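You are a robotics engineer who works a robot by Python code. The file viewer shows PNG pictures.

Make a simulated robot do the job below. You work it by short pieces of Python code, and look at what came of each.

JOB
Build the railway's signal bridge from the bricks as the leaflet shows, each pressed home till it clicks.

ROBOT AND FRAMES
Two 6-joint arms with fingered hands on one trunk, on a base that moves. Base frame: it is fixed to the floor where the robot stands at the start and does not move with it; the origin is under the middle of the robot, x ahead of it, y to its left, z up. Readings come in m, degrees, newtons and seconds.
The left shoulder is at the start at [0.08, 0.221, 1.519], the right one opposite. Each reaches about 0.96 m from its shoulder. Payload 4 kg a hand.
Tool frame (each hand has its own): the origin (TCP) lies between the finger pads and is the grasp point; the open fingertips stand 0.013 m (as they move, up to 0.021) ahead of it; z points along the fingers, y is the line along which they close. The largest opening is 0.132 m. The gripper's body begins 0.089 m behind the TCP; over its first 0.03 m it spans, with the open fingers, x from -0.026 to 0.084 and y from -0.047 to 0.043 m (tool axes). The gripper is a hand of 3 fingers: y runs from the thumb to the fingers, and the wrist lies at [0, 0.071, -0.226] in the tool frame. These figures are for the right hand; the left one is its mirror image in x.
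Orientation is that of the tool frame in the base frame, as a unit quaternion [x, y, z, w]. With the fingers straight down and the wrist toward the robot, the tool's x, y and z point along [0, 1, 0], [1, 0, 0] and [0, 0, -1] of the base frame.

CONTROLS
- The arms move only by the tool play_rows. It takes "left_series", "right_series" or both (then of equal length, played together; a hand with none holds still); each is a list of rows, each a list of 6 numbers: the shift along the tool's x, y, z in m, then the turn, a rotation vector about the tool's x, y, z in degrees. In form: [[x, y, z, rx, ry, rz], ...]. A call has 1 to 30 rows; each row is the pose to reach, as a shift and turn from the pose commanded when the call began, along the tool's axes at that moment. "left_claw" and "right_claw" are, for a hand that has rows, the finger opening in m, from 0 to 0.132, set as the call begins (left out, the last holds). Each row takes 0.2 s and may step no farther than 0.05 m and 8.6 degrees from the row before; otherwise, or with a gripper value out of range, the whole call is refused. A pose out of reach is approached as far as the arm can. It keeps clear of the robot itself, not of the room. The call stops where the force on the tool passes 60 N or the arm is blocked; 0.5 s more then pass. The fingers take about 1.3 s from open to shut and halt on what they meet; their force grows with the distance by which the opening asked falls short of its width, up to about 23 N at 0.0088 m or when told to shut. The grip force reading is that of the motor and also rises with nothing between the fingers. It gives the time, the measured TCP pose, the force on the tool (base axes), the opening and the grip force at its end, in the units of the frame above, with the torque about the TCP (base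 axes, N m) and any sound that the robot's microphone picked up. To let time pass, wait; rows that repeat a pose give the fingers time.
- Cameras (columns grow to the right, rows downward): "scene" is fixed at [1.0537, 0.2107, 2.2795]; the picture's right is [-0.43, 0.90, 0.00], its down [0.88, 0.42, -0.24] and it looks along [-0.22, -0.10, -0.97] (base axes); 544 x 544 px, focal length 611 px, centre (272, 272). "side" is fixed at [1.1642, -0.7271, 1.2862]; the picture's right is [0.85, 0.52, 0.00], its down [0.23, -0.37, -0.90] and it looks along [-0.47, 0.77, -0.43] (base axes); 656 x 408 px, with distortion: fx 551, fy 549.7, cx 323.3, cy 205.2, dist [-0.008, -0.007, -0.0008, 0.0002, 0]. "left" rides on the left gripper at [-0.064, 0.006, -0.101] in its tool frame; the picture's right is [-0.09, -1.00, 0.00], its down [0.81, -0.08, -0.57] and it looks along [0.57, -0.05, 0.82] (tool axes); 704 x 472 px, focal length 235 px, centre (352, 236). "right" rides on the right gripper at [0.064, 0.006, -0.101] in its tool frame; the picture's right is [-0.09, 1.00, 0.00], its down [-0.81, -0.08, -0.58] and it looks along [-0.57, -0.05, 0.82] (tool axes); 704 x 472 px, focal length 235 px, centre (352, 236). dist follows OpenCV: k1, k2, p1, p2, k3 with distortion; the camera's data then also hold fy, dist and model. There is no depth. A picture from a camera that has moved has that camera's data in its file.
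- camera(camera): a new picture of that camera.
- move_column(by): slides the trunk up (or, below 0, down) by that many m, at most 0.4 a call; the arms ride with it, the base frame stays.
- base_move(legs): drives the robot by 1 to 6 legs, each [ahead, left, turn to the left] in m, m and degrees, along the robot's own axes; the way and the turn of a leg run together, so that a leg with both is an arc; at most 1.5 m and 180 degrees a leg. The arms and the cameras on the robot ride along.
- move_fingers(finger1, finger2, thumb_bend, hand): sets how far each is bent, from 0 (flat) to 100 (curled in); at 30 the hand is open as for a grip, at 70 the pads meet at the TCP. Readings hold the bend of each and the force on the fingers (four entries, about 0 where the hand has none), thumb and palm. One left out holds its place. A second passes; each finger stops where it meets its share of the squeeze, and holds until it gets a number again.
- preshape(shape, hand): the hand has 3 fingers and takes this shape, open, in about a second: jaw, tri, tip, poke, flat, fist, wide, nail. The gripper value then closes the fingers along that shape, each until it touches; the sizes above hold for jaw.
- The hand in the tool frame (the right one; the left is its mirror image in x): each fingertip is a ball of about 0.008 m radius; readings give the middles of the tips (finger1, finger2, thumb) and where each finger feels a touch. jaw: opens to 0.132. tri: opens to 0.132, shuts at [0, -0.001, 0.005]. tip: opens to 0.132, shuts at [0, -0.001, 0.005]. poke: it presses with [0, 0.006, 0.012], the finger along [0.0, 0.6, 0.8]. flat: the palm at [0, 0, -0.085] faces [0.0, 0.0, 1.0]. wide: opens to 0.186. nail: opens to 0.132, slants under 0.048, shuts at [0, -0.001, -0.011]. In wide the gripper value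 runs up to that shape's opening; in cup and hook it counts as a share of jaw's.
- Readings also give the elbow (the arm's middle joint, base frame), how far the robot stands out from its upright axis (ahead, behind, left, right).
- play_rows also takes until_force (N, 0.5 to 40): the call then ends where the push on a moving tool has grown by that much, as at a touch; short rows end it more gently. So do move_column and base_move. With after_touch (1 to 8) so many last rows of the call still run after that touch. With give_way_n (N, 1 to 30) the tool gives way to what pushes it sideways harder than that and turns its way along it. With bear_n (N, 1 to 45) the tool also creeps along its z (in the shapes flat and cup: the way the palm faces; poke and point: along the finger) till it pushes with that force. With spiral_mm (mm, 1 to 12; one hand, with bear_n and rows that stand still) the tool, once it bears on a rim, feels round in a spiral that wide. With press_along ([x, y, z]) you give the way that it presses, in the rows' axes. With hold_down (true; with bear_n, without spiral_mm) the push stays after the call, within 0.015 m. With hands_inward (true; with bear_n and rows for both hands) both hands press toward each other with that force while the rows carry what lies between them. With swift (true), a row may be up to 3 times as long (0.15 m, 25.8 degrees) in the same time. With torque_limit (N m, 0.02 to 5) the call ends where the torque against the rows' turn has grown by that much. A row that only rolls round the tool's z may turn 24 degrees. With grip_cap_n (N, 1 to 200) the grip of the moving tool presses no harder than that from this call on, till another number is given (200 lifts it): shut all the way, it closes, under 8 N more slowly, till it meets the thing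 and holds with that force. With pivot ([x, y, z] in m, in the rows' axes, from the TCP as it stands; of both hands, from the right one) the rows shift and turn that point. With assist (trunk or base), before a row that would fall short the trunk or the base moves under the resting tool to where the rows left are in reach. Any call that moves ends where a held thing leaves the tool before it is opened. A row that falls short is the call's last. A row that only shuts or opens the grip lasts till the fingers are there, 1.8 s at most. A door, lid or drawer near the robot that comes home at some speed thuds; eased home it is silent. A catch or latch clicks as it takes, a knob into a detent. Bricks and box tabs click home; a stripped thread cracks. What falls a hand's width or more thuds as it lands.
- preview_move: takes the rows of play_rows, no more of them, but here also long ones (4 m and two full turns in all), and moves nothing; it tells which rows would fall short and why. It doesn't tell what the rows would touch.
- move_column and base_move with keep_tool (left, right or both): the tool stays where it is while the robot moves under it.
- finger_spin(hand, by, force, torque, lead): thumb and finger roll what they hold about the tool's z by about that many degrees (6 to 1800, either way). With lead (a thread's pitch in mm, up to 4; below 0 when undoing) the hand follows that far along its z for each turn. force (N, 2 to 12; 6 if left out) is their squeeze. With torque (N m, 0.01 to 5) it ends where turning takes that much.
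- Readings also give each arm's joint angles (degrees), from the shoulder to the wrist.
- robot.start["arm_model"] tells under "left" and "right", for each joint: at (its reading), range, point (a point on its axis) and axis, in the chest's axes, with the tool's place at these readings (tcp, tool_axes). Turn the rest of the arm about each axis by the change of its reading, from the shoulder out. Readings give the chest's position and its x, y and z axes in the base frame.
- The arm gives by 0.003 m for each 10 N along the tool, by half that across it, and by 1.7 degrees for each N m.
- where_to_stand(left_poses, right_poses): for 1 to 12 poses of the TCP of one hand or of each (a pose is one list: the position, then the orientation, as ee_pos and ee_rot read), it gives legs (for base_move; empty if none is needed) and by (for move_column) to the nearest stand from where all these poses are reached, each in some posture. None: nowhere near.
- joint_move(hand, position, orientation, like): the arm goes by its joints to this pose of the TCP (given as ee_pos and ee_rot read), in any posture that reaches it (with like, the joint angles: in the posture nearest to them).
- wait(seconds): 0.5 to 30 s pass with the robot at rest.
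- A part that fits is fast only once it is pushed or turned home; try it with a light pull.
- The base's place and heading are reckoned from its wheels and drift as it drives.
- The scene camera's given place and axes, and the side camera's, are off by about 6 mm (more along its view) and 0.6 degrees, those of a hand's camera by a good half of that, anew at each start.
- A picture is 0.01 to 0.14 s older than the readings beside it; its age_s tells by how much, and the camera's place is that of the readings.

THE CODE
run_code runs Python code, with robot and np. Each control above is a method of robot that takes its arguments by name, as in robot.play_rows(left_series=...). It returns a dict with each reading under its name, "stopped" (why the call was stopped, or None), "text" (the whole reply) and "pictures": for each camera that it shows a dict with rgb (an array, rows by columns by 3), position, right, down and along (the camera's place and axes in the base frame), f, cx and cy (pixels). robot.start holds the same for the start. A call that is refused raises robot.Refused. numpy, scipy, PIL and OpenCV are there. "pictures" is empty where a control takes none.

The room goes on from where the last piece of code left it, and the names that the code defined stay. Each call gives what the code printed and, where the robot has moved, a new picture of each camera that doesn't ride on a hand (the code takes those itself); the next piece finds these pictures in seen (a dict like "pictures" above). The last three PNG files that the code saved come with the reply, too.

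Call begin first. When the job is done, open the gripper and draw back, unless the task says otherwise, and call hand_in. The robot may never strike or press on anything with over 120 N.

Request:
begin()

```text
The code runs in /workdir/runs/start0.
time_s: 0.0
left_ee_pos: [0.7285, 0.221, 0.9881]
left_ee_rot: [0.685, 0.685, 0.175, 0.175]
left_ft_force: [-0.9, 0.1, -0.4]
left_wrist_torque: [-0.01, -0.02, -0.01]
left_finger_gap: 0.1318
left_gripper_force: 0.0
left_shape: jaw
left_bend: [30.0, 30.0, 30.0]
left_finger forces: [0.1, 0.0, 0.0, 0.1, 0.0, 0.1]
left_fingertips: [[-0.0119, 0.0734, 0.0053], [0.0119, 0.074, 0.0054], [0.0, -0.0751, 0.0045]]
left_joint angles: [0.0, 36.6, 0.0, 56.7, 0.0, -104.6, 0.0]
left_elbow: [0.3331, 0.2226, 1.238]
right_ee_pos: [0.648, -0.2269, 0.9596]
right_ee_rot: [0.707, 0.708, -0.001, -0.001]
right_ft_force: [0.0, 0.4, 0.3]
right_wrist_torque: [0.01, -0.03, 0.0]
right_finger_gap: 0.132
right_gripper_force: 0.0
right_shape: jaw
right_bend: [30.0, 30.0, 30.0]
right_finger forces: [0.1, 0.0, 0.0, 0.0, 0.1, 0.1]
right_fingertips: [[0.0113, 0.074, 0.0053], [-0.0119, 0.0744, 0.0051], [-0.0002, -0.0752, 0.0039]]
right_joint angles: [0.4, 50.0, 0.0, 26.1, -0.3, -116.0, -0.5]
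right_elbow: [0.3924, -0.222, 1.3073]
trunk travel left (down, up): [-0.771, 0.069]
robot x, y, heading: [0.0006, 0.0019, 0.0]
stands out: [0.807, 0.29, 0.293, 0.293]
chest position: [0.0046, -0.0, 1.5187]
chest axes: [[1.0, 0.0, -0.0038], [0.0, 1.0, 0.0], [0.0038, 0.0, 1.0]]
at 0 s; pictures: scene, side
```

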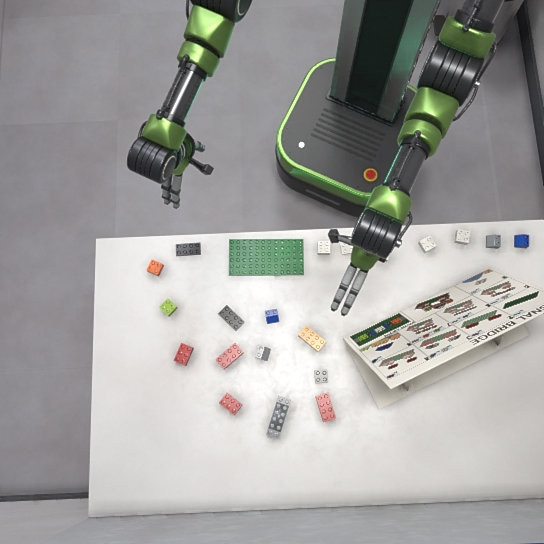

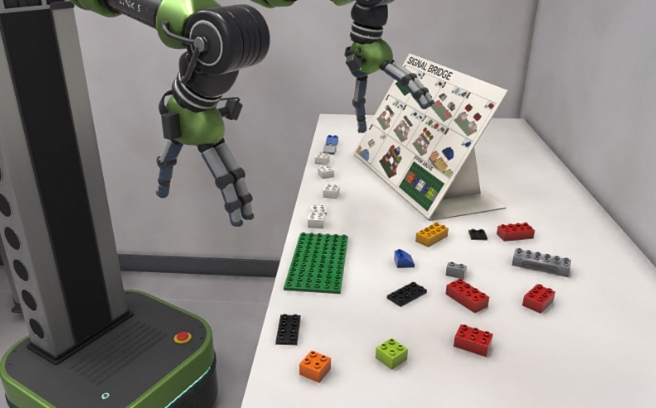

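```python
from PIL import Image
import cv2, json
print(robot.start.keys())
print(robot.start['arm_model'])
print({k:{kk:vv for kk,vv in v.items() if kk!='rgb'} for k,v in robot.start['pictures'].items()})
for c in ['left','right']:
    r=robot.camera(camera=c)
    p=r['pictures'][c]
    print({kk:vv for kk,vv in p.items() if kk!='rgb'})
    Image.fromarray(p['rgb']).resize((1408,944),Image.LANCZOS).save(f'{c}.png')
print(r['text'])
```

```text
dict_keys(['stopped', 'text', 'time_s', 'left_ee_pos', 'left_ee_rot', 'left_ft_force', 'left_wrist_torque', 'left_finger_gap', 'left_gripper_force', 'left_shape', 'left_bend', 'left_finger forces', 'left_fingertips', 'left_joint angles', 'left_elbow', 'right_ee_pos', 'right_ee_rot', 'right_ft_force', 'right_wrist_torque', 'right_finger_gap', 'right_gripper_force', 'right_shape', 'right_bend', 'right_finger forces', 'right_fingertips', 'right_joint angles', 'right_elbow', 'trunk travel left (down, up)', 'robot x, y, heading', 'stands out', 'chest position', 'chest axes', 'pictures', 'arm_model'])
{'left': {'at': [0.0, 36.63, 0.0, 56.73, -0.01, -104.56, -0.04], 'range': [[-107.0, 107.0], [-66.0, 124.0], [0.0, 0.0], [2.0, 147.0], [-164.0, 164.0], [-115.0, 115.0], [-172.0, 172.0]], 'point': [[0.0738, 0.2208, 0.104], [0.0742, 0.2208, 0.0004], [0.1417, 0.2208, -0.0896], [0.3295, 0.2208, -0.2769], [0.441, 0.2208, -0.3079], [0.6732, 0.2208, -0.2934], [0.6598, 0.2208, -0.3621]], 'axis': [[-0.0038, 0.0, 1.0], [-0.0001, -1.0, 0.0], [0.0, 0.0, 0.0], [-0.0001, -1.0, 0.0], [-0.9981, 0.0001, -0.0624], [0.0, -1.0, -0.0002], [0.1905, -0.0002, 0.9817]], 'slides': [False, False, False, False, False, False, False], 'tcp': [0.7208, 0.2208, -0.525], 'tool_axes': [[0.0007, 1.0, 0.0001], [0.8745, -0.0007, 0.4851], [0.4851, -0.0003, -0.8745]]}, 'right': {'at':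 [0.44, 50.03, 0.0, 26.11, -0.31, -116.0, -0.47], 'range': [[-107.0, 107.0], [-66.0, 124.0], [0.0, 0.0], [2.0, 147.0], [-164.0, 164.0], [-115.0, 115.0], [-172.0, 172.0]], 'point': [[0.0738, -0.2208, 0.104], [0.0742, -0.2208, 0.0004], [0.1607, -0.2215, -0.0715], [0.3867, -0.2232, -0.2102], [0.4841, -0.224, -0.2729], [0.7101, -0.2257, -0.3278], [0.6655, -0.2257, -0.3817]], 'axis': [[0.0038, 0.0, -1.0], [-0.0077, -1.0, 0.0], [0.0, 0.0, 0.0], [-0.0077, -1.0, 0.0], [0.9717, -0.0075, -0.2359], [-0.0064, -1.0, 0.0053], [-0.6381, 0.0, -0.77]], 'slides': [False, False, False, False, False, False, False], 'tcp': [0.6408, -0.2257, -0.5538], 'tool_axes': [[0.0, 1.0, 0.0], [1.0, 0.0, 0.0061], [0.0061, 0.0, -1.0]]}}
{'scene': {'position': array([1.0537, 0.2107, 2.2795]), 'right': array([-0.4299,  0.9029,  0.    ]), 'down': array([ 0.8767,  0.4175, -0.2389]), 'along': array([-0.2157, -0.1027, -0.971 ]), 'f': 611.0, 'cx': 272.0, 'cy': 272.0, 'age_s': 0.106}, 'right': {'position': array([ 0.6533, -0.1608,  1.0607]), 'right': array([ 0.9956, -0.0941, -0.0013]), 'down': array([-0.0762, -0.8139,  0.576 ]), 'along': array([-0.0553, -0.5733, -0.8174]), 'f': 235.4, 'cx': 352.0, 'cy': 236.0, 'age_s': 0.131}, 'left': {'position': array([0.685 , 0.1576, 1.0805]), 'right': array([-0.8746, -0.0915, -0.4761]), 'down': array([-0.3406,  0.8149,  0.4691]), 'along': array([ 0.345 ,  0.5725, -0.7438]), 'f': 235.4, 'cx': 352.0, 'cy': 236.0, 'age_s': 0.118}, 'side': {'position': array([ 1.1642, -0.7271,  1.2862]), 'right': array([0.8516, 0.5241, 0.    ]), 'down': array([ 0.2273, -0.3693, -0.9011]), 'along': array([-0.4723,  0.7674, -0.4336]), 'f': 551.0, 'cx': 323.3, 'cy': 205.2, 'fy': 549.7, 'dist': array([-0.008 , -0.007 , -0.0008,  0.0002,  0.    ]), 'model': 'radial', 'age_s': 0.117}}
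{'position': array([0.685 , 0.1576, 1.0805]), 'right': array([-0.8746, -0.0915, -0.4761]), 'down': array([-0.3406,  0.8149,  0.4691]), 'along': array([ 0.345 ,  0.5725, -0.7438]), 'f': 235.4, 'cx': 352.0, 'cy': 236.0, 'age_s': 0.118}
{'position': array([ 0.6533, -0.1608,  1.0607]), 'right': array([ 0.9956, -0.0941, -0.0013]), 'down': array([-0.0762, -0.8139,  0.576 ]), 'along': array([-0.0553, -0.5733, -0.8174]), 'f': 235.4, 'cx': 352.0, 'cy': 236.0, 'age_s': 0.131}
taken
at 0 s; pictures: left.png, right.png
```

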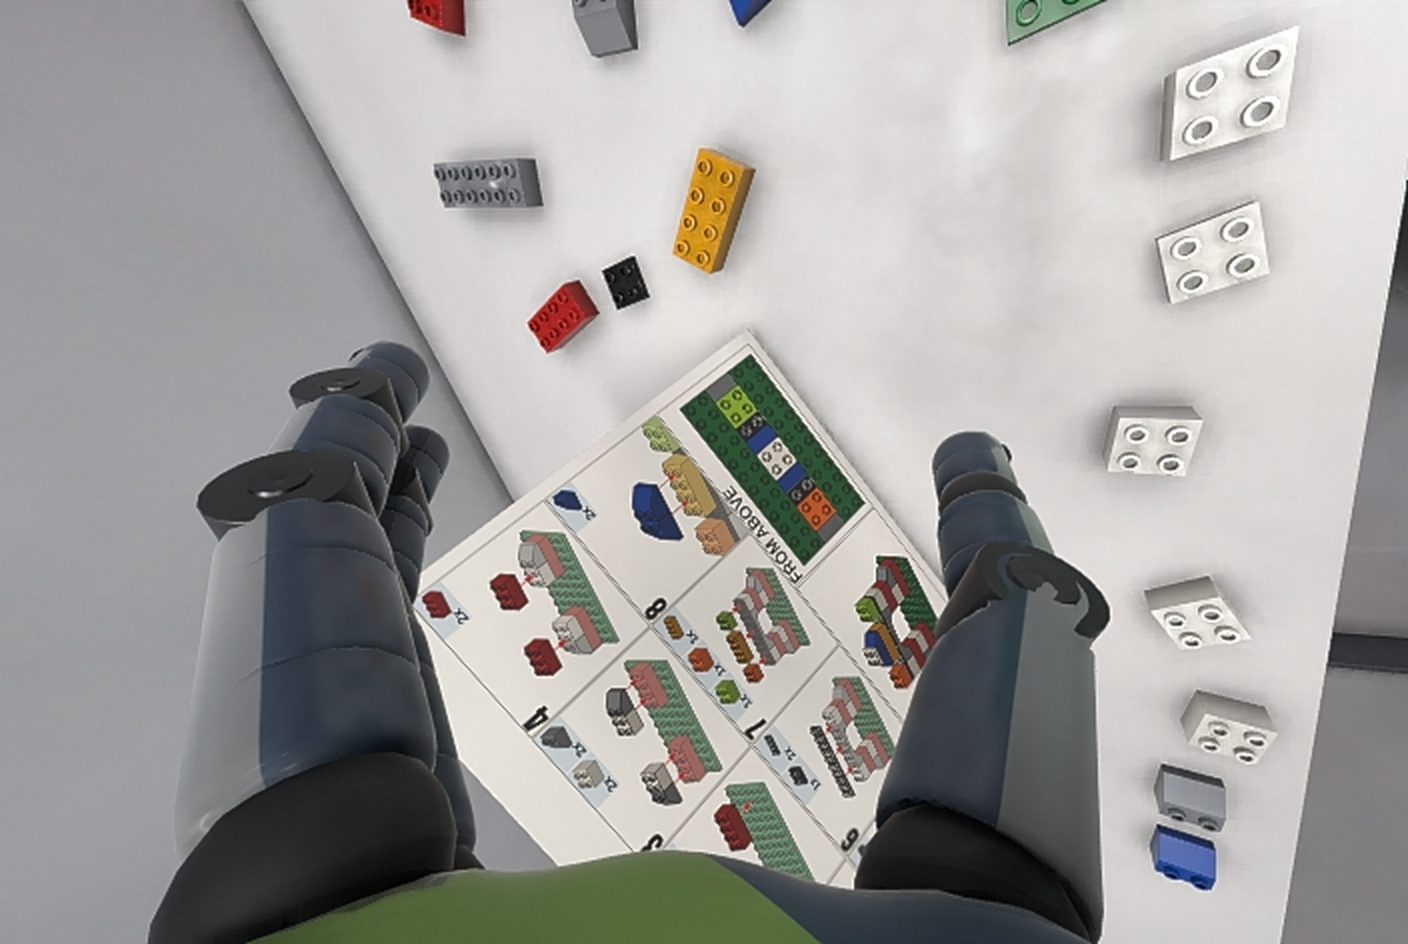

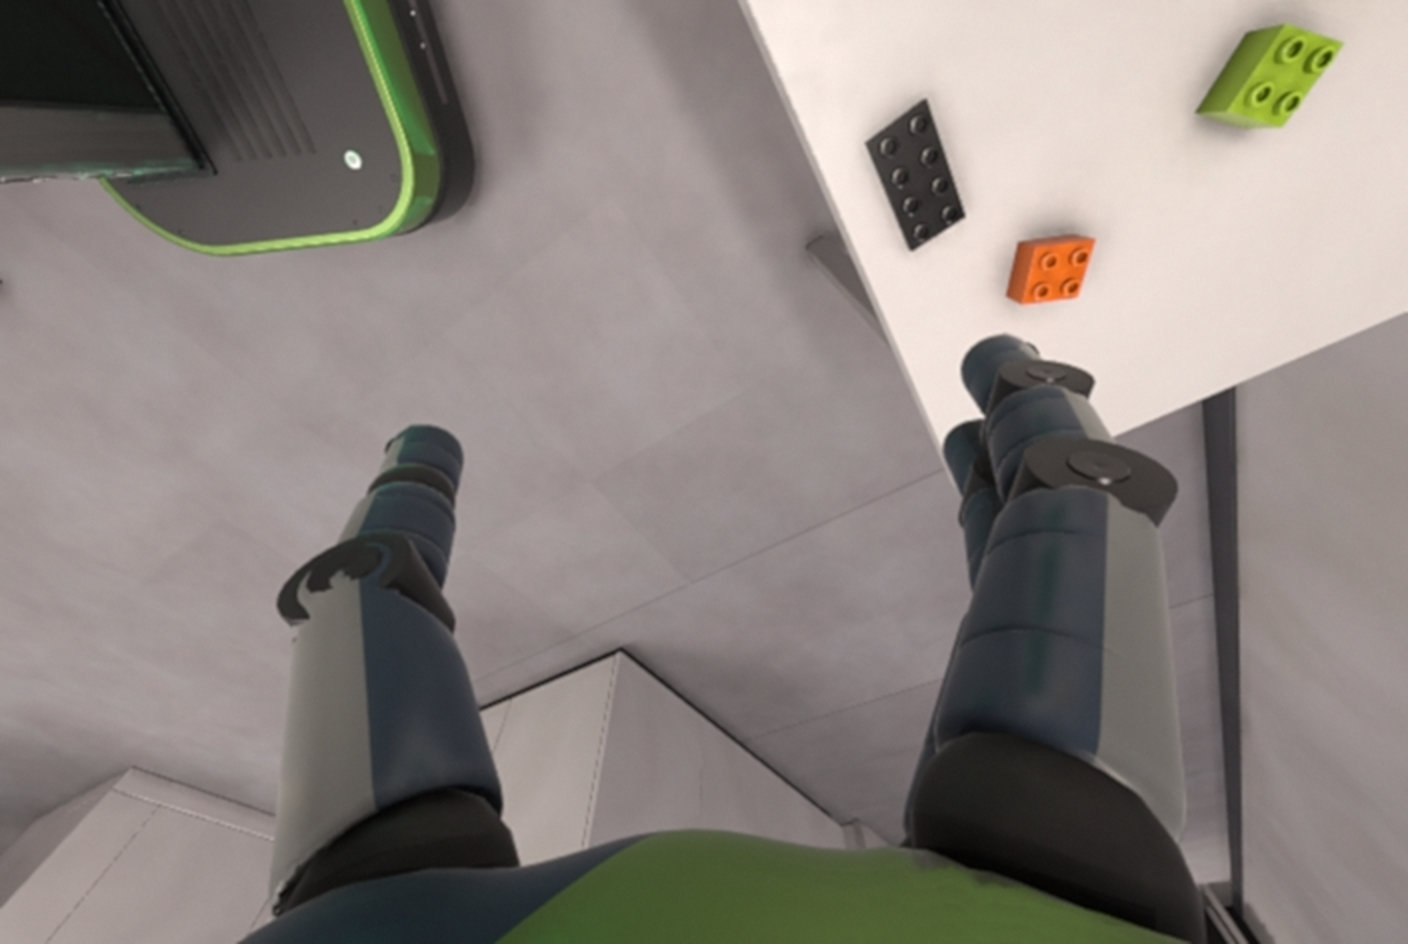

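```python
from scipy.spatial.transform import Rotation as Rot
np.set_printoptions(precision=4,suppress=True)
def ray(p,u,v):
    if 'dist' in p and p.get('dist') is not None:
        K=np.array([[p['f'],0,p['cx']],[0,p.get('fy',p['f']),p['cy']],[0,0,1]])
        x,y=cv2.undistortPoints(np.array([[[u,v]]],float),K,np.array(p['dist']))[0,0]
    else:
        x=(u-p['cx'])/p['f']; y=(v-p['cy'])/p['f']
    d=np.array(p['along'])+x*np.array(p['right'])+y*np.array(p['down'])
    return np.array(p['position']),d/np.linalg.norm(d)
def onz(p,u,v,z):
    o,d=ray(p,u,v); return o+d*(z-o[2])/d[2]
def proj(p,X):
    X=np.atleast_2d(X)-np.array(p['position'])
    z=X@np.array(p['along']); x=X@np.array(p['right'])/z; y=X@np.array(p['down'])/z
    if 'dist' in p:
        k1,k2,p1,p2,k3=p['dist']; r2=x*x+y*y; s=1+k1*r2+k2*r2*r2+k3*r2**3
        x,y=x*s+2*p1*x*y+p2*(r2+2*x*x), y*s+p1*(r2+2*y*y)+2*p2*x*y
    return np.stack([p['cx']+p['f']*x,p['cy']+p.get('fy',p['f'])*y],1)
def tri(obs):
    A=np.zeros((3,3));b=np.zeros(3)
    for p,u,v in obs:
        o,d=ray(p,u,v);M=np.eye(3)-np.outer(d,d);A+=M;b+=M@o
    return np.linalg.solve(A,b)
def crop(p,box,s,name):
    im=Image.fromarray(p['rgb'] if isinstance(p,dict) else p).crop(box)
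    im.resize((int(im.width*s),int(im.height*s)),Image.BICUBIC).save(name)
S0=robot.start['pictures']
crop(S0['scene'],(80,200,544,460),3,'a.png')
crop(S0['side'],(250,40,610,400),3.5,'b.png')
print(tri([(S0['scene'],229,239),(S0['side'],284,291)]),tri([(S0['scene'],303,275),(S0['side'],349,235)]))
```

```text
[ 0.6856 -0.0897  0.7414] [0.693  0.1266 0.7527]
at 0 s; pictures: a.png, b.png
```

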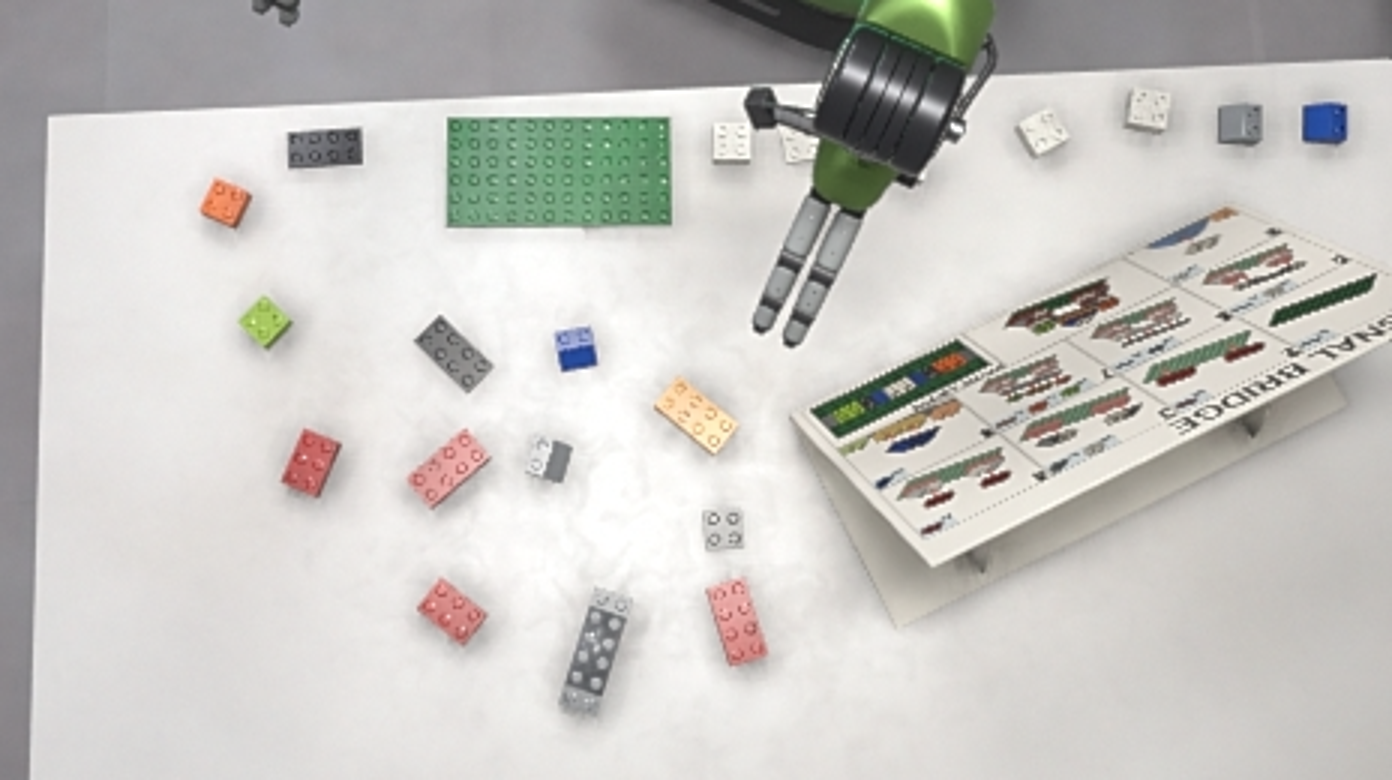

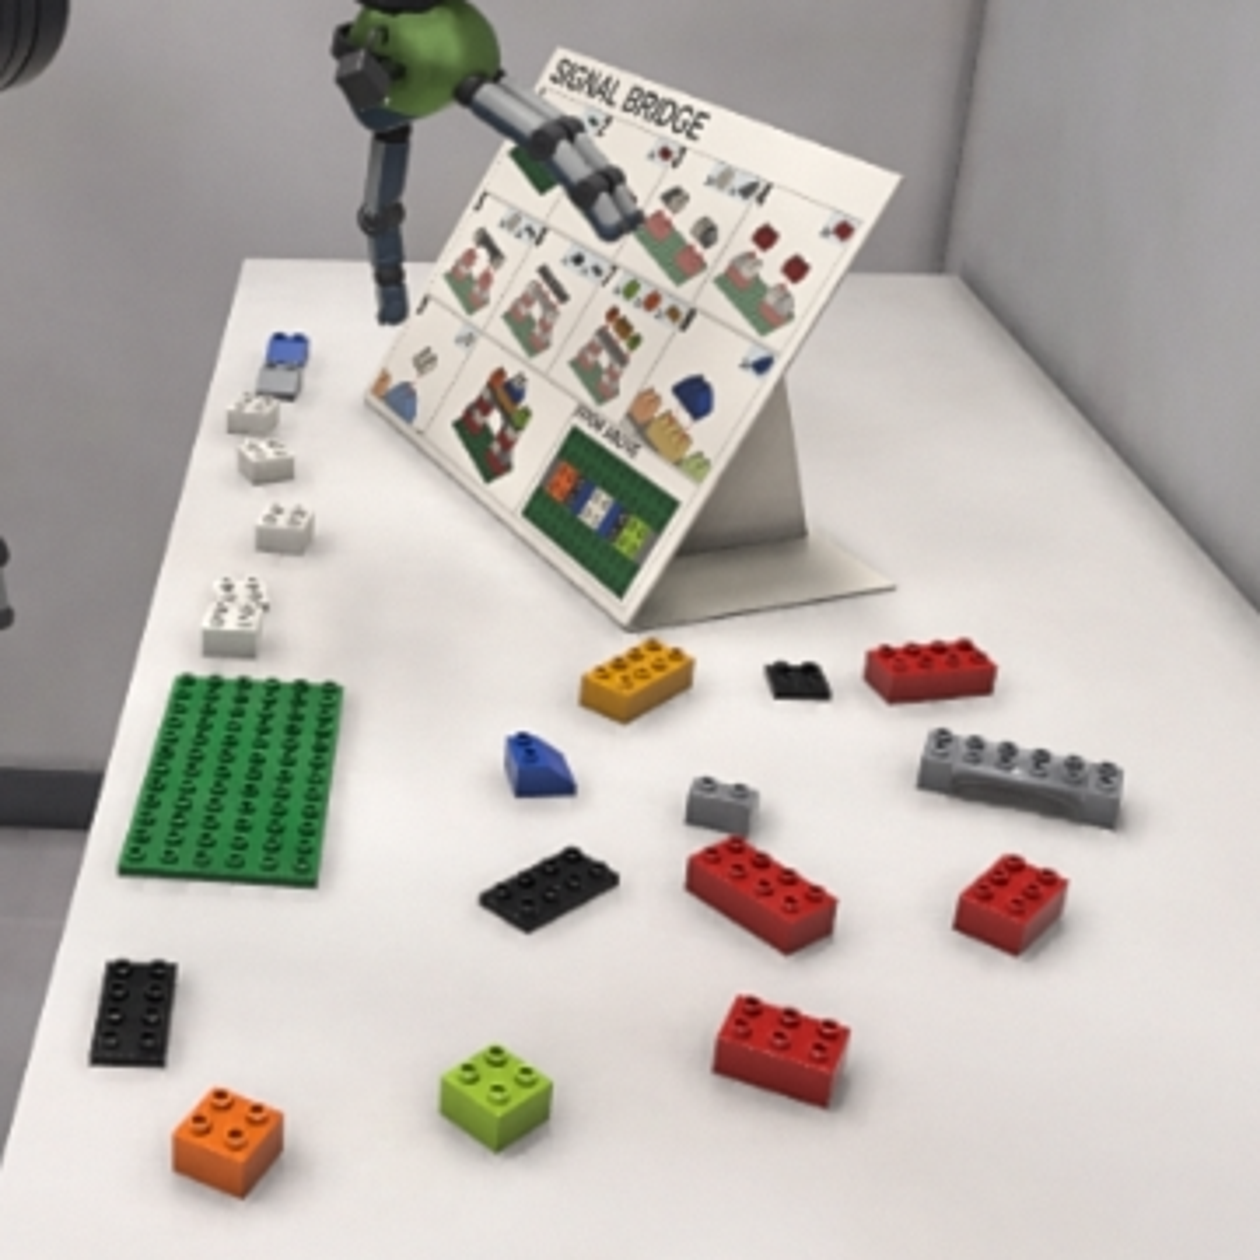

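```python
sc,sd=S0['scene'],S0['side']
BR=tri([(sc,344.3,338.7),(sd,429.4,219.4)]);TR=tri([(sc,390.7,388.7),(sd,507.7,90.6)]);BL=tri([(sc,490.7,269),(sd,354.3,154.9)])
print(BR,TR,BL,np.linalg.norm(TR-BR),np.linalg.norm(BL-BR))
ex=(BR-BL)/np.linalg.norm(BR-BL);ey=(TR-BR);ey-=ex*(ey@ex);ey/=np.linalg.norm(ey);n=np.cross(ex,ey);print(ex,ey,n)
for nm,(u,v) in dict(t1=(96,238),t2=(88,517),t3=(543,219.5),t4=(543,498),pl1=(229,239),pl2=(303.5,239),pl3=(303.5,275),pl4=(229,275)).items(): print(nm,onz(sc,u,v,0.745))
print(robot.start['text'])
```

```text
[0.7984 0.2891 0.7457] [0.8971 0.4018 1.0147] [0.468  0.5587 0.7433] 0.30789734789942125 0.4264586178773433
[ 0.7748 -0.6322  0.0055] [0.3038 0.3799 0.8737] [-0.5545 -0.6753  0.4864]
t1 [ 0.8283 -0.4078  0.745 ]
t2 [ 1.4353 -0.0873  0.745 ]
t3 [0.276  0.6335 0.745 ]
t4 [0.9348 0.8657 0.745 ]
pl1 [ 0.6809 -0.0917  0.745 ]
pl2 [0.5969 0.0847 0.745 ]
pl3 [0.685  0.1253 0.745 ]
pl4 [ 0.7678 -0.0485  0.745 ]
time_s: 0.0
left_ee_pos: [0.7285, 0.221, 0.9881]
left_ee_rot: [0.685, 0.685, 0.175, 0.175]
left_ft_force: [-0.9, 0.1, -0.4]
left_wrist_torque: [-0.01, -0.02, -0.01]
left_finger_gap: 0.1318
left_gripper_force: 0.0
left_shape: jaw
left_bend: [30.0, 30.0, 30.0]
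left_finger forces: [0.1, 0.0, 0.0, 0.1, 0.0, 0.1]
left_fingertips: [[-0.0119, 0.0734, 0.0053], [0.0119, 0.074, 0.0054], [0.0, -0.0751, 0.0045]]
left_joint angles: [0.0, 36.6, 0.0, 56.7, 0.0, -104.6, 0.0]
left_elbow: [0.3331, 0.2226, 1.238]
right_ee_pos: [0.648, -0.2269, 0.9596]
right_ee_rot: [0.707, 0.708, -0.001, -0.001]
right_ft_force: [0.0, 0.4, 0.3]
right_wrist_torque: [0.01, -0.03, 0.0]
right_finger_gap: 0.132
right_gripper_force: 0.0
right_shape: jaw
right_bend: [30.0, 30.0, 30.0]
right_finger forces: [0.1, 0.0, 0.0, 0.0, 0.1, 0.1]
right_fingertips: [[0.0113, 0.074, 0.0053], [-0.0119, 0.0744, 0.0051], [-0.0002, -0.0752, 0.0039]]
right_joint angles: [0.4, 50.0, 0.0, 26.1, -0.3, -116.0, -0.5]
right_elbow: [0.3924, -0.222, 1.3073]
trunk travel left (down, up): [-0.771, 0.069]
robot x, y, heading: [0.0006, 0.0019, 0.0]
stands out: [0.807, 0.29, 0.293, 0.293]
chest position: [0.0046, -0.0, 1.5187]
chest axes: [[1.0, 0.0, -0.0038], [0.0, 1.0, 0.0], [0.0038, 0.0, 1.0]]
at 0 s; pictures: none, as the robot has not moved
```

```python
ST={'r':robot.start}
def upd(r):
    if 'left_ee_pos' in r: ST['r']=r
    return r
def pose(h):
    r=ST['r']; return np.array(r[h+'_ee_pos'],float),Rot.from_quat(r[h+'_ee_rot']).as_matrix()
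def mkrows(p0,R0,wps,step=0.04,astep=7.5):
    rows=[];pc,Rc=p0,R0
    for p,R in wps:
        rv=Rot.from_matrix(Rc.T@R).as_rotvec()
        n=max(1,int(np.ceil(max(np.linalg.norm(p-pc)/step,np.degrees(np.linalg.norm(rv))/astep))))
        for i in range(1,n+1):
            pi=pc+(p-pc)*i/n;Ri=Rc@Rot.from_rotvec(rv*i/n).as_matrix()
            rows.append([float(x) for x in list(R0.T@(pi-p0))+list(np.degrees(Rot.from_matrix(R0.T@Ri).as_rotvec()))])
        pc,Rc=p,R
    return rows
def prev(h,wps):
    p0,R0=pose(h)
    rows=mkrows(p0,R0,wps,0.1,20)
    return robot.preview_move(**{h+'_series':rows})
def brief(r,h):
    p,R=pose(h)
    print(f"t={r.get('time_s')} stop={r.get('stopped')} pos={p} F={r.get(h+'_ft_force')} gap={r.get(h+'_finger_gap')} gf={r.get(h+'_gripper_force')} J={r.get(h+'_joint angles')}", {k:v for k,v in r.items() if 'sound' in k or 'heard' in k})
def go(h,p,R=None,step=0.04,astep=7.5,claw=None,quiet=False,**kw):
    p=np.array(p,float)
    while True:
        p0,R0=pose(h)
        Rt=R0 if R is None else R
        rows=mkrows(p0,R0,[(p,Rt)],step,astep)
        a={h+'_series':rows[:30]}
        if claw is not None: a[h+'_claw']=claw
        r=upd(robot.play_rows(**a,**kw))
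        if len(rows)<=30 or r['stopped']: break
    if not quiet or r['stopped']: brief(r,h)
    return r
def cam(c):
    return robot.camera(camera=c)['pictures'][c]
def Rzy(z,y):
    z=np.array(z,float);z/=np.linalg.norm(z);y=np.array(y,float);y-=z*(y@z);y/=np.linalg.norm(y)
    return np.stack([np.cross(y,z),y,z],1)
RL=Rzy(-n,ey)
def leafpt(s,t,d): return BL+ex*s+ey*t+n*d
for s in [0.33,0.2,0.05]:
    r=prev('left',[(leafpt(s,0.16,0.10),RL)]);print(leafpt(s,0.16,0.10),r['text'])
```

```text
[0.7168 0.3433 0.9336] every row is in reach
left fingertips at the last pose, as now bent (base frame): [[0.75, 0.367, 0.997], [0.731, 0.382, 0.997], [0.695, 0.317, 0.867]]
[0.6161 0.4255 0.9329] every row is in reach
left fingertips at the last pose, as now bent (base frame): [[0.649, 0.449, 0.996], [0.631, 0.464, 0.996], [0.594, 0.4, 0.866]]
[0.4999 0.5203 0.932 ] every row is in reach
left fingertips at the last pose, as now bent (base frame): [[0.533, 0.544, 0.995], [0.514, 0.559, 0.995], [0.478, 0.494, 0.865]]
at 0 s; pictures: scene, side
```

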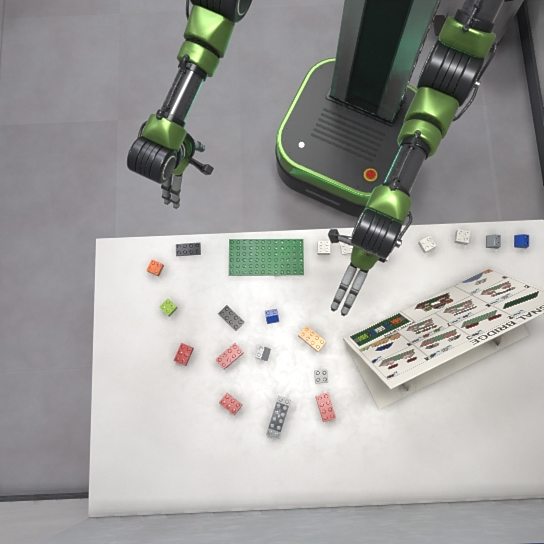

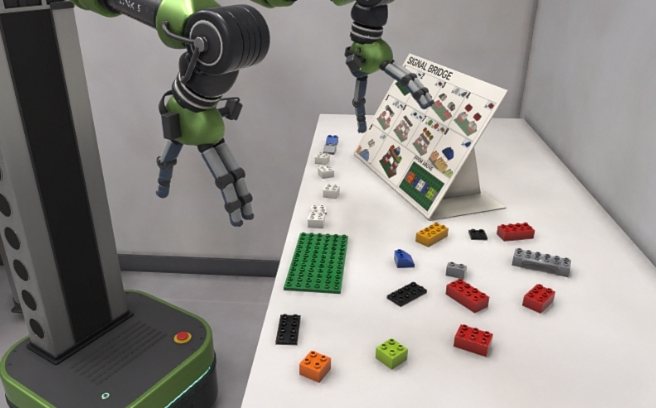

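```python
def rect(p,O,ux,uy,w,h,res):
    # O top-left, ux right, uy down
    xs=np.arange(int(w*res))/res;ys=np.arange(int(h*res))/res
    X=O+xs[None,:,None]*ux+ys[:,None,None]*uy
    uv=proj(p,X.reshape(-1,3)).reshape(len(ys),len(xs),2).astype(np.float32)
    return cv2.remap(p['rgb'],uv[...,0],uv[...,1],cv2.INTER_CUBIC)
LP={}
go('left',leafpt(0.30,0.15,0.09),RL)
LP[0]=cam('left')
Image.fromarray(LP[0]['rgb']).save('a.png')
Image.fromarray(rect(LP[0],leafpt(-0.01,0.32,0),ex,-ey,0.45,0.33,3300)).save('b.png')
```

```text
t=2.2 stop=None pos=[0.6951 0.3645 0.9193] F=[-0.4, 0.5, -0.1] gap=0.1318 gf=0.1 J=[2.0, 22.1, 0.0, 58.8, -16.7, -67.0, 53.3] {}
at 2 s; pictures: scene, side, a.png, b.png
```

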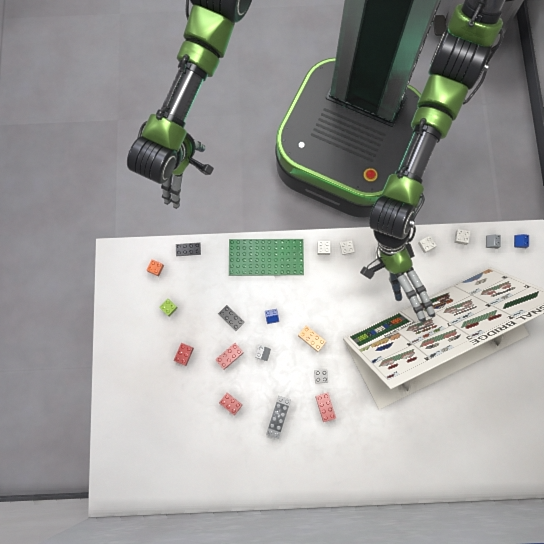

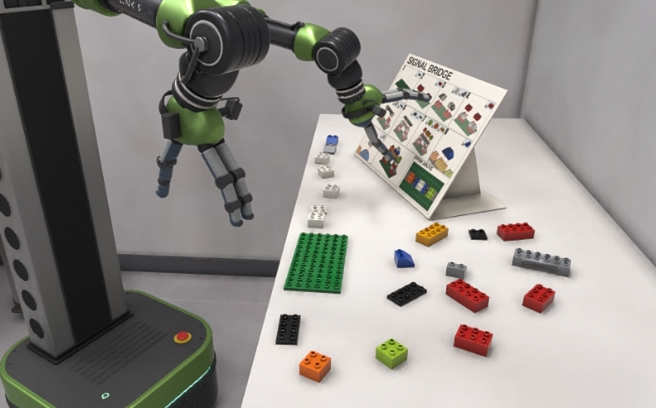

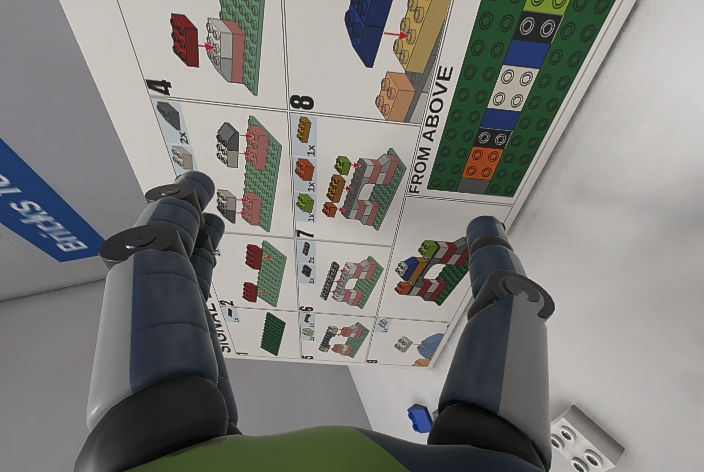

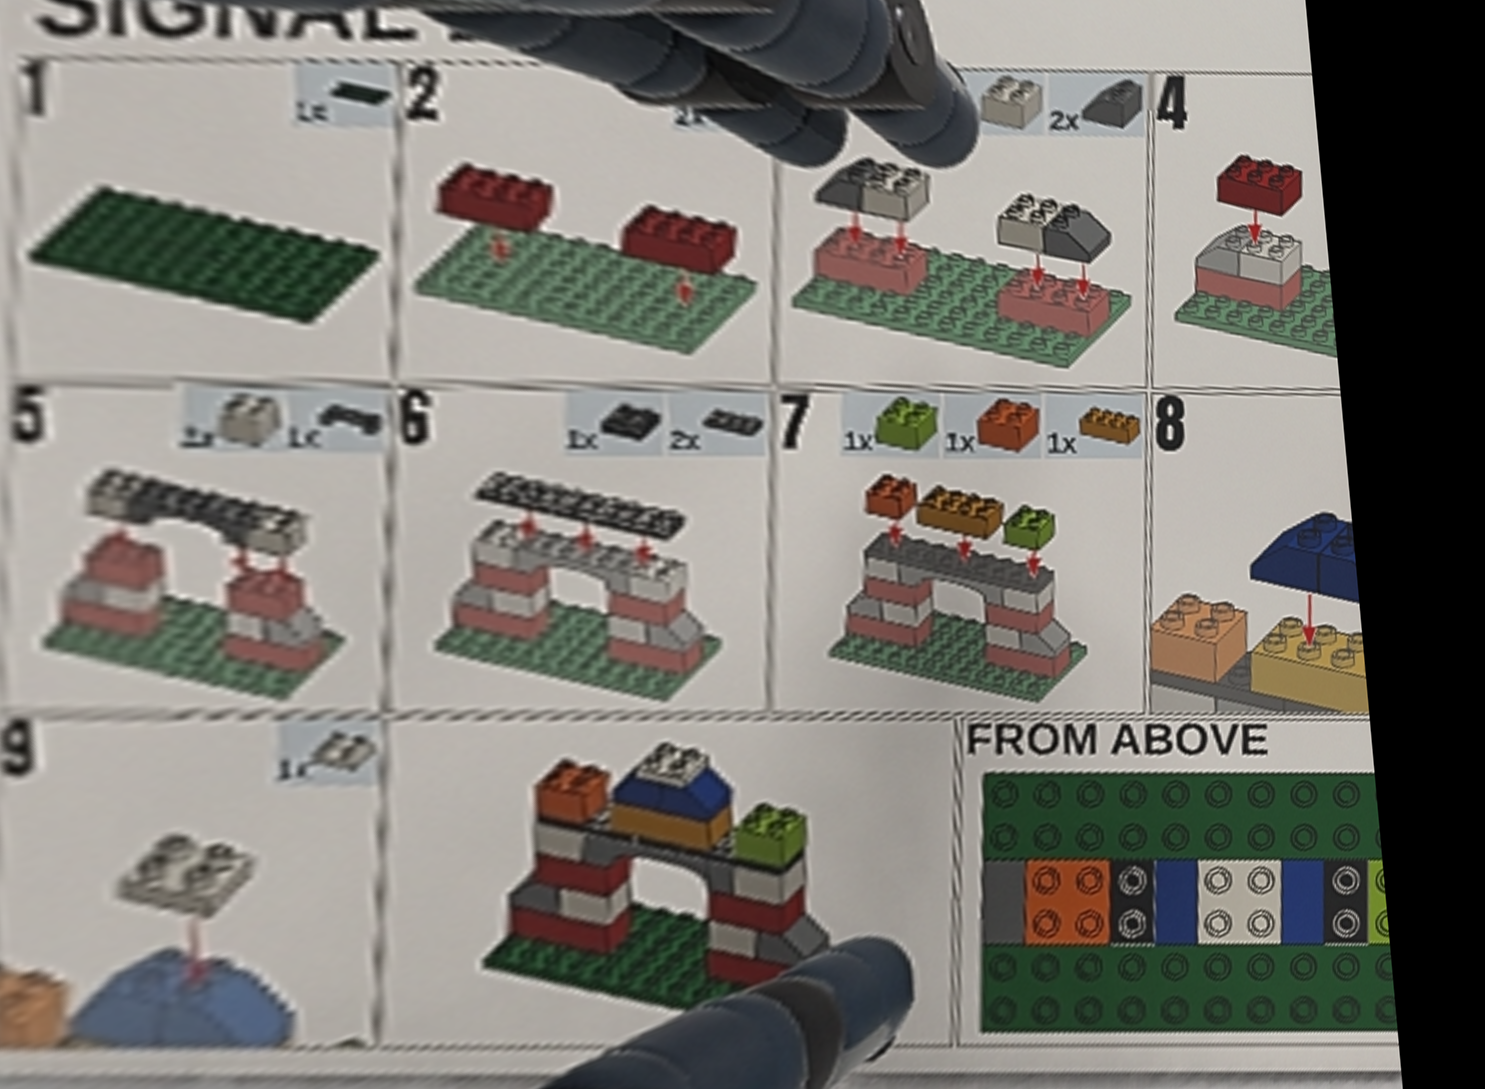

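```python
for i,s in enumerate([0.37,0.27,0.16,0.055]):
    go('left',leafpt(s,0.16,0.065),RL)
    LP[i+1]=cam('left')
ims=[rect(LP[i+1],leafpt(s0,0.31,0),ex,-ey,0.125,0.31,5000) for i,s0 in enumerate([0.325,0.215,0.10,-0.015])]
Image.fromarray(np.hstack([ims[3],ims[2]])).save('a.png')
Image.fromarray(np.hstack([ims[1],ims[0]])).save('b.png')
```

```text
t=3.7 stop=None pos=[0.7681 0.3423 0.9169] F=[-0.8, 0.0, -0.7] gap=0.1318 gf=0.2 J=[-0.4, 48.0, 0.0, 11.6, -22.0, -47.8, 64.6] {}
t=5.9 stop=None pos=[0.6851 0.4034 0.9198] F=[-0.1, 0.7, 0.0] gap=0.1318 gf=0.0 J=[6.5, 21.0, 0.0, 60.3, -15.6, -66.4, 48.9] {}
t=7.0 stop=None pos=[0.6053 0.4762 0.9143] F=[-0.1, 0.5, 0.3] gap=0.1318 gf=0.1 J=[17.1, 9.8, 0.0, 75.1, -12.0, -67.4, 36.7] {}
t=8.1 stop=None pos=[0.5236 0.5404 0.9153] F=[0.2, 0.3, 0.8] gap=0.1318 gf=0.1 J=[30.0, 1.7, 0.0, 85.2, -7.4, -67.2, 22.6] {}
at 8 s; pictures: scene, side, a.png, b.png
```

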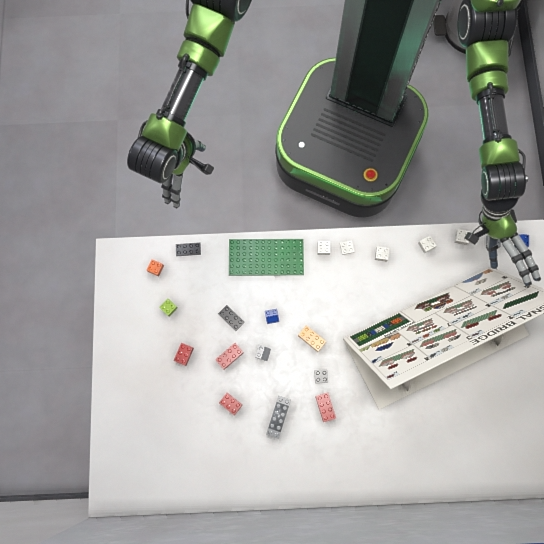

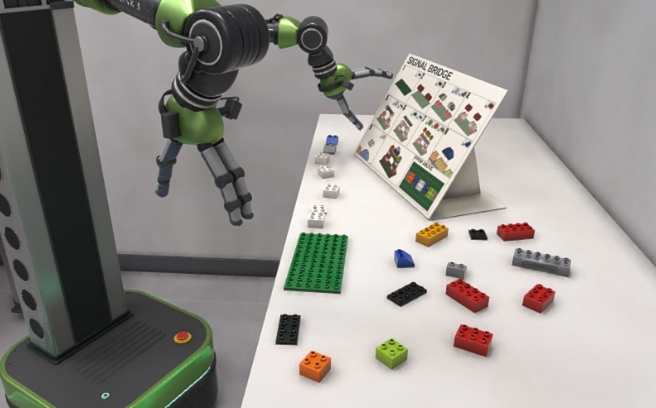

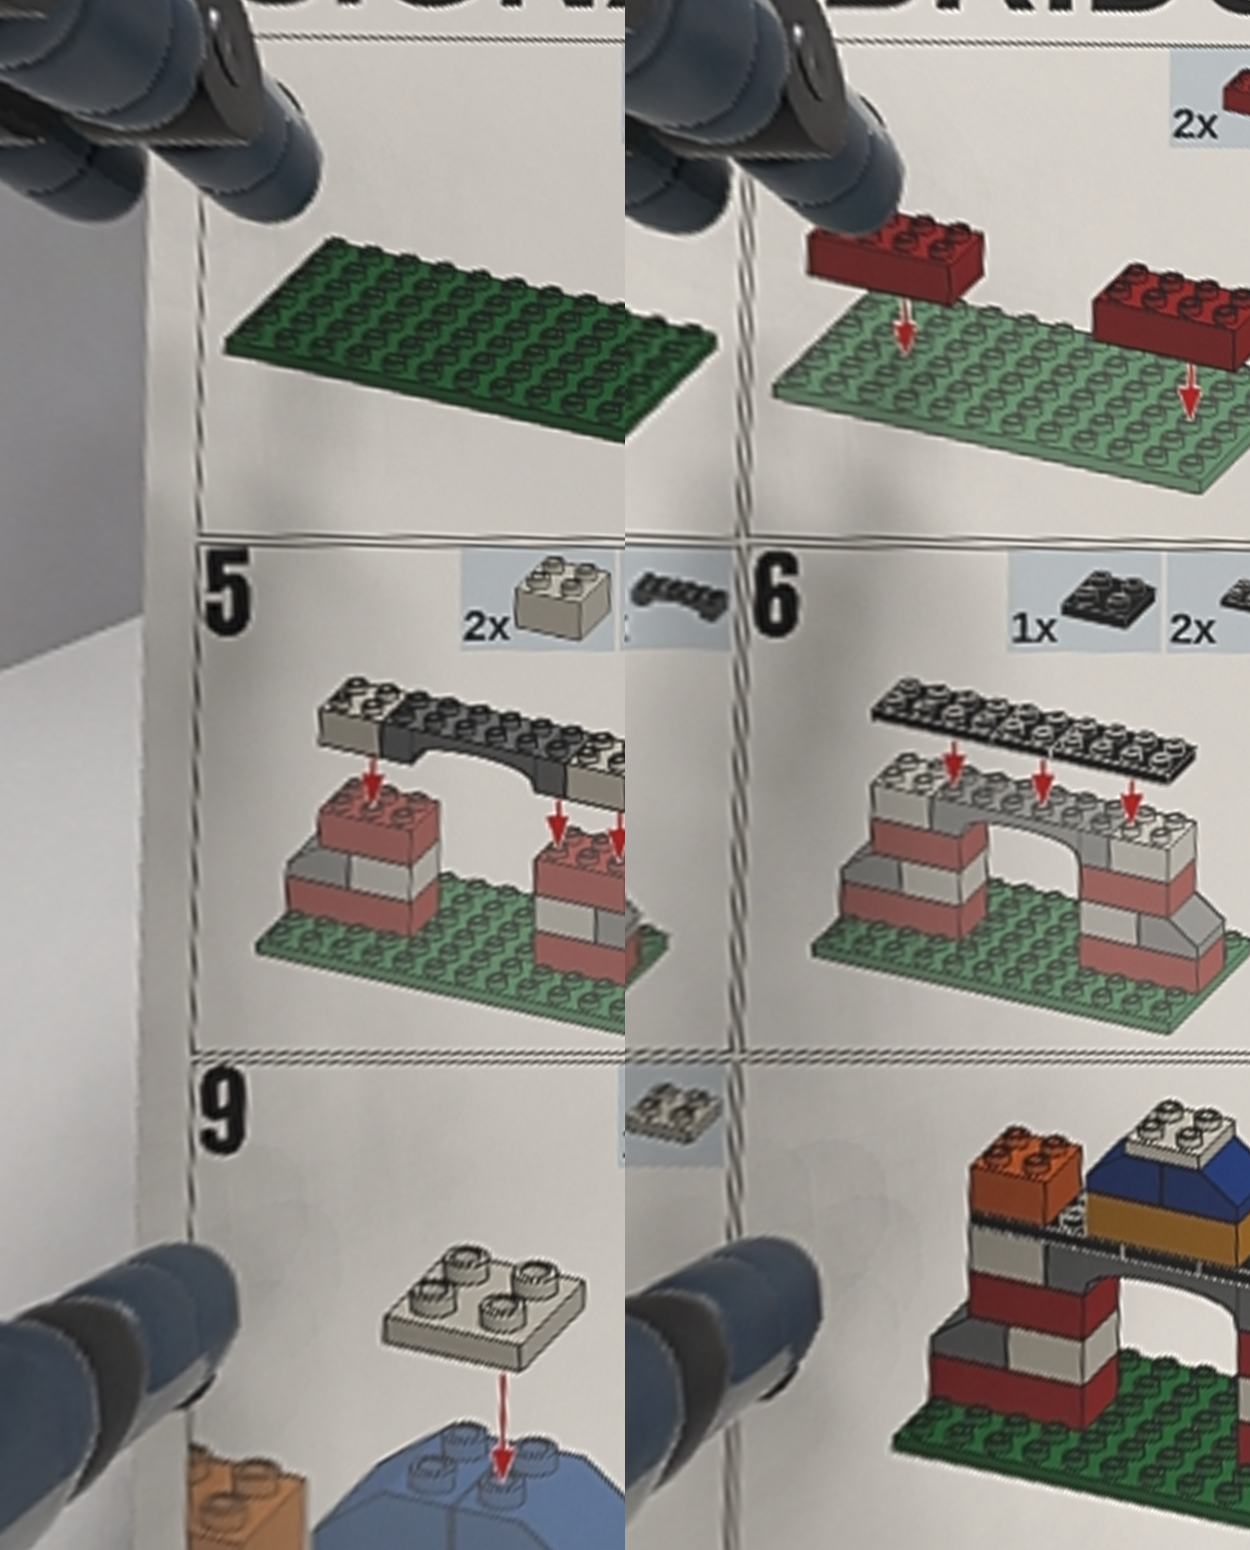

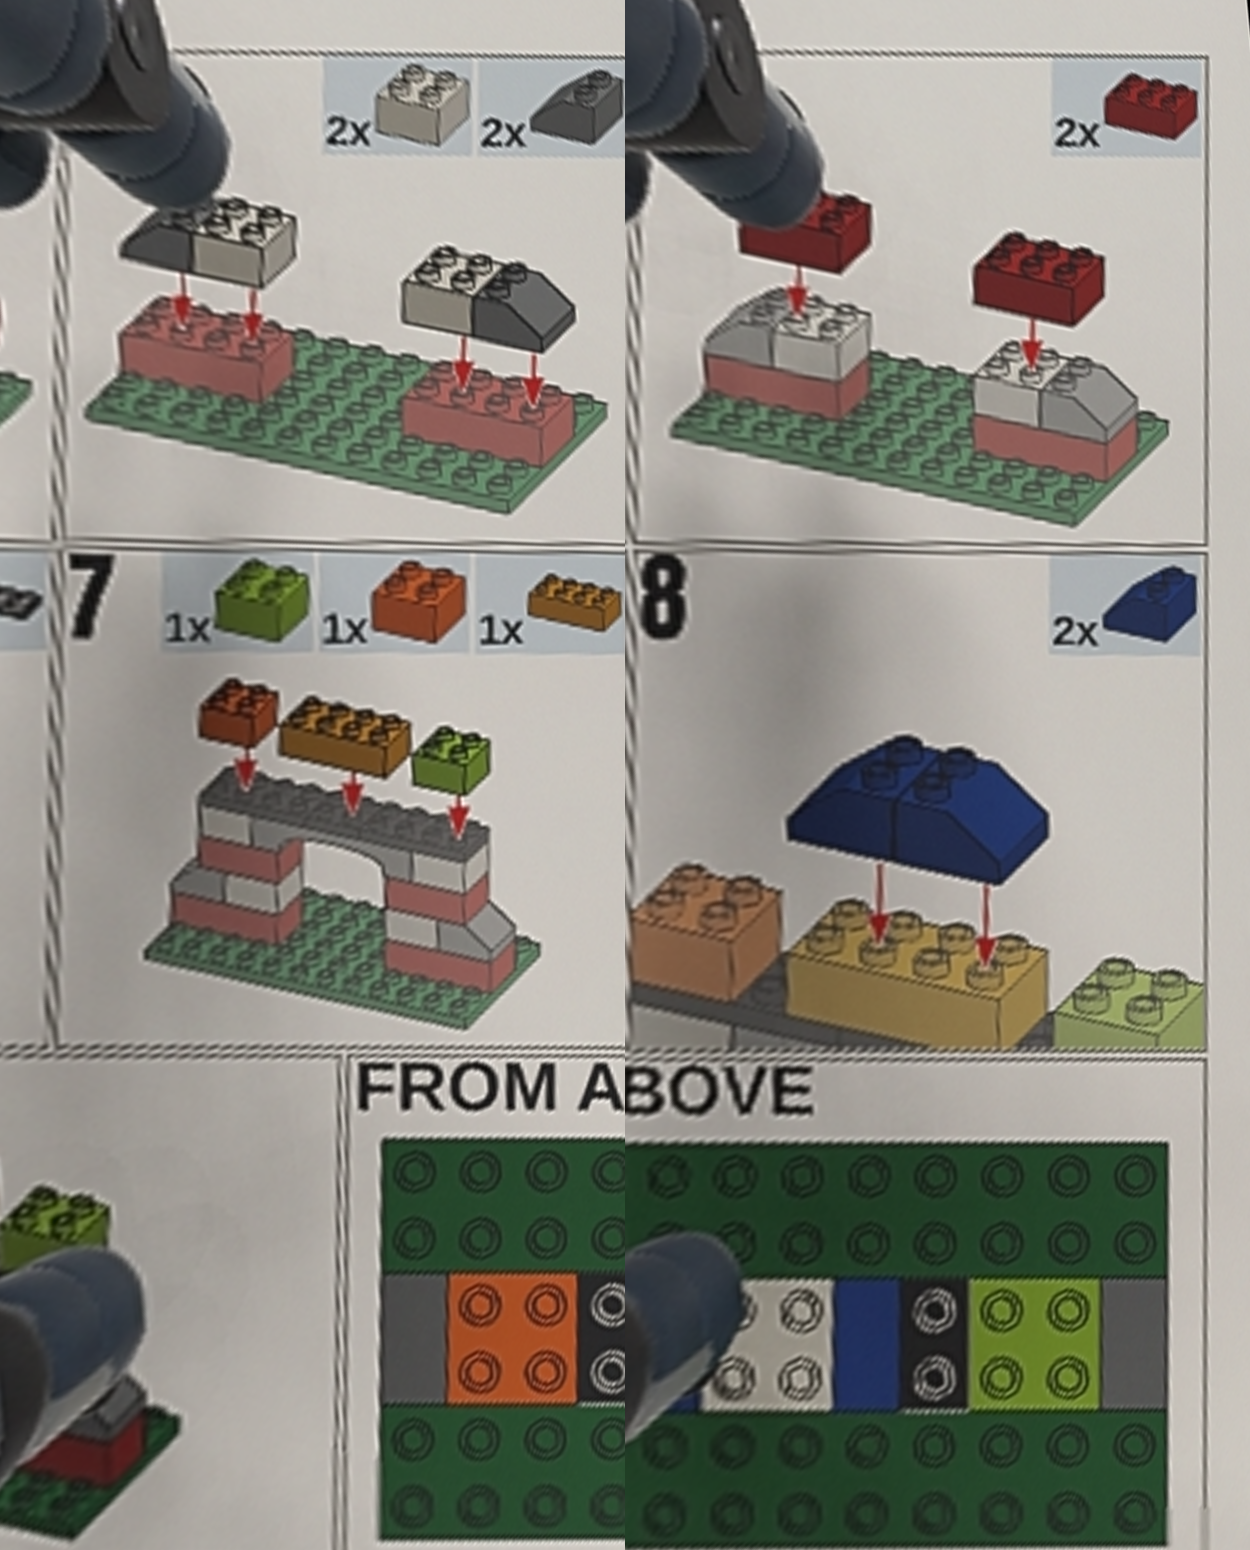

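```python
go('left',leafpt(0.16,0.16,0.15),RL)
px={'orange':(156,267),'lime':(168,307),'k4a':(188,249),'k4b':(231,317),'blueA':(272,316),'r3a':(184,354),'r4a':(230,356),'greyA':(263,353),'yellow':(312,338),'k2':(321,376),'r3b':(231,404),'arch':(279,417),'r4b':(325,407),'w1':(324,247),'wp':(347,247),'w2':(382,253),'w3':(428,243),'w4':(463,236),'greyB':(493,241),'blueB':(521,241),'plate':(266.3,257.2)}
Nn=np.array([np.cos(np.radians(25.5)),np.sin(np.radians(25.5)),0]);Uu=np.array([-Nn[1],Nn[0],0])
P0={}
for k,(u,v) in px.items():
    P0[k]=onz(sc,u,v,0.755);print(k,P0[k],round(P0[k]@Nn,3),round(P0[k]@Uu,3))
AM=robot.start['arm_model']
def fk(h,q):
    m=AM[h];p=np.array(m['tcp']);R=np.array(m['tool_axes']).T
    for i in range(6,-1,-1):
        a=np.array(m['axis'][i])
        if not a.any(): continue
        Ri=Rot.from_rotvec(a/np.linalg.norm(a)*np.radians(q[i]-m['at'][i])).as_matrix();c=np.array(m['point'][i])
        p=c+Ri@(p-c);R=Ri@R
    return p,R
r=ST['r'];p,R=fk('left',r['left_joint angles']);C=np.array(r['chest axes']).T
print(C@p+r['chest position'],r['left_ee_pos'],r['chest position'],r['chest axes'])
```

```text
t=9.6 stop=None pos=[0.5566 0.4189 0.9562] F=[-0.9, -0.9, -0.4] gap=0.1318 gf=0.1 J=[11.0, -0.5, 0.0, 94.7, -13.1, -78.3, 40.7] {}
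orange [ 0.8315 -0.2259  0.755 ] 0.653 -0.562
lime [ 0.9108 -0.1492  0.755 ] 0.758 -0.527
k4a [ 0.7532 -0.1737  0.755 ] 0.605 -0.481
k4b [0.8651 0.0063 0.755 ] 0.784 -0.367
blueA [0.8183 0.0986 0.755 ] 0.781 -0.263
r3a [ 0.9988 -0.0579  0.755 ] 0.877 -0.482
r4a [0.954  0.0476 0.755 ] 0.882 -0.368
greyA [0.9121 0.1185 0.755 ] 0.874 -0.286
yellow [0.8256 0.213  0.755 ] 0.837 -0.163
k2 [0.9016 0.2721 0.755 ] 0.931 -0.143
r3b [1.0575 0.1017 0.755 ] 0.998 -0.363
arch [1.0351 0.2207 0.755 ] 1.029 -0.246
r4b [0.9654 0.3118 0.755 ] 1.006 -0.134
w1 [0.5967 0.1426 0.755 ] 0.6 -0.128
wp [0.571  0.1965 0.755 ] 0.6 -0.068
w2 [0.5468 0.2849 0.755 ] 0.616 0.022
w3 [0.4706 0.3823 0.755 ] 0.589 0.142
w4 [0.4137 0.4576 0.755 ] 0.57 0.235
greyB [0.3928 0.533  0.755 ] 0.584 0.312
blueB [0.3615 0.5987 0.755 ] 0.584 0.385
plate [0.6858 0.0192 0.755 ] 0.627 -0.278
[0.5547 0.4189 0.9594] [0.5566, 0.4189, 0.9562] [0.0057, 0.0011, 1.5195] [[1.0, 0.0, -0.0029], [0.0, 1.0, -0.0003], [0.0029, 0.0003, 1.0]]
at 10 s; pictures: scene, side
```

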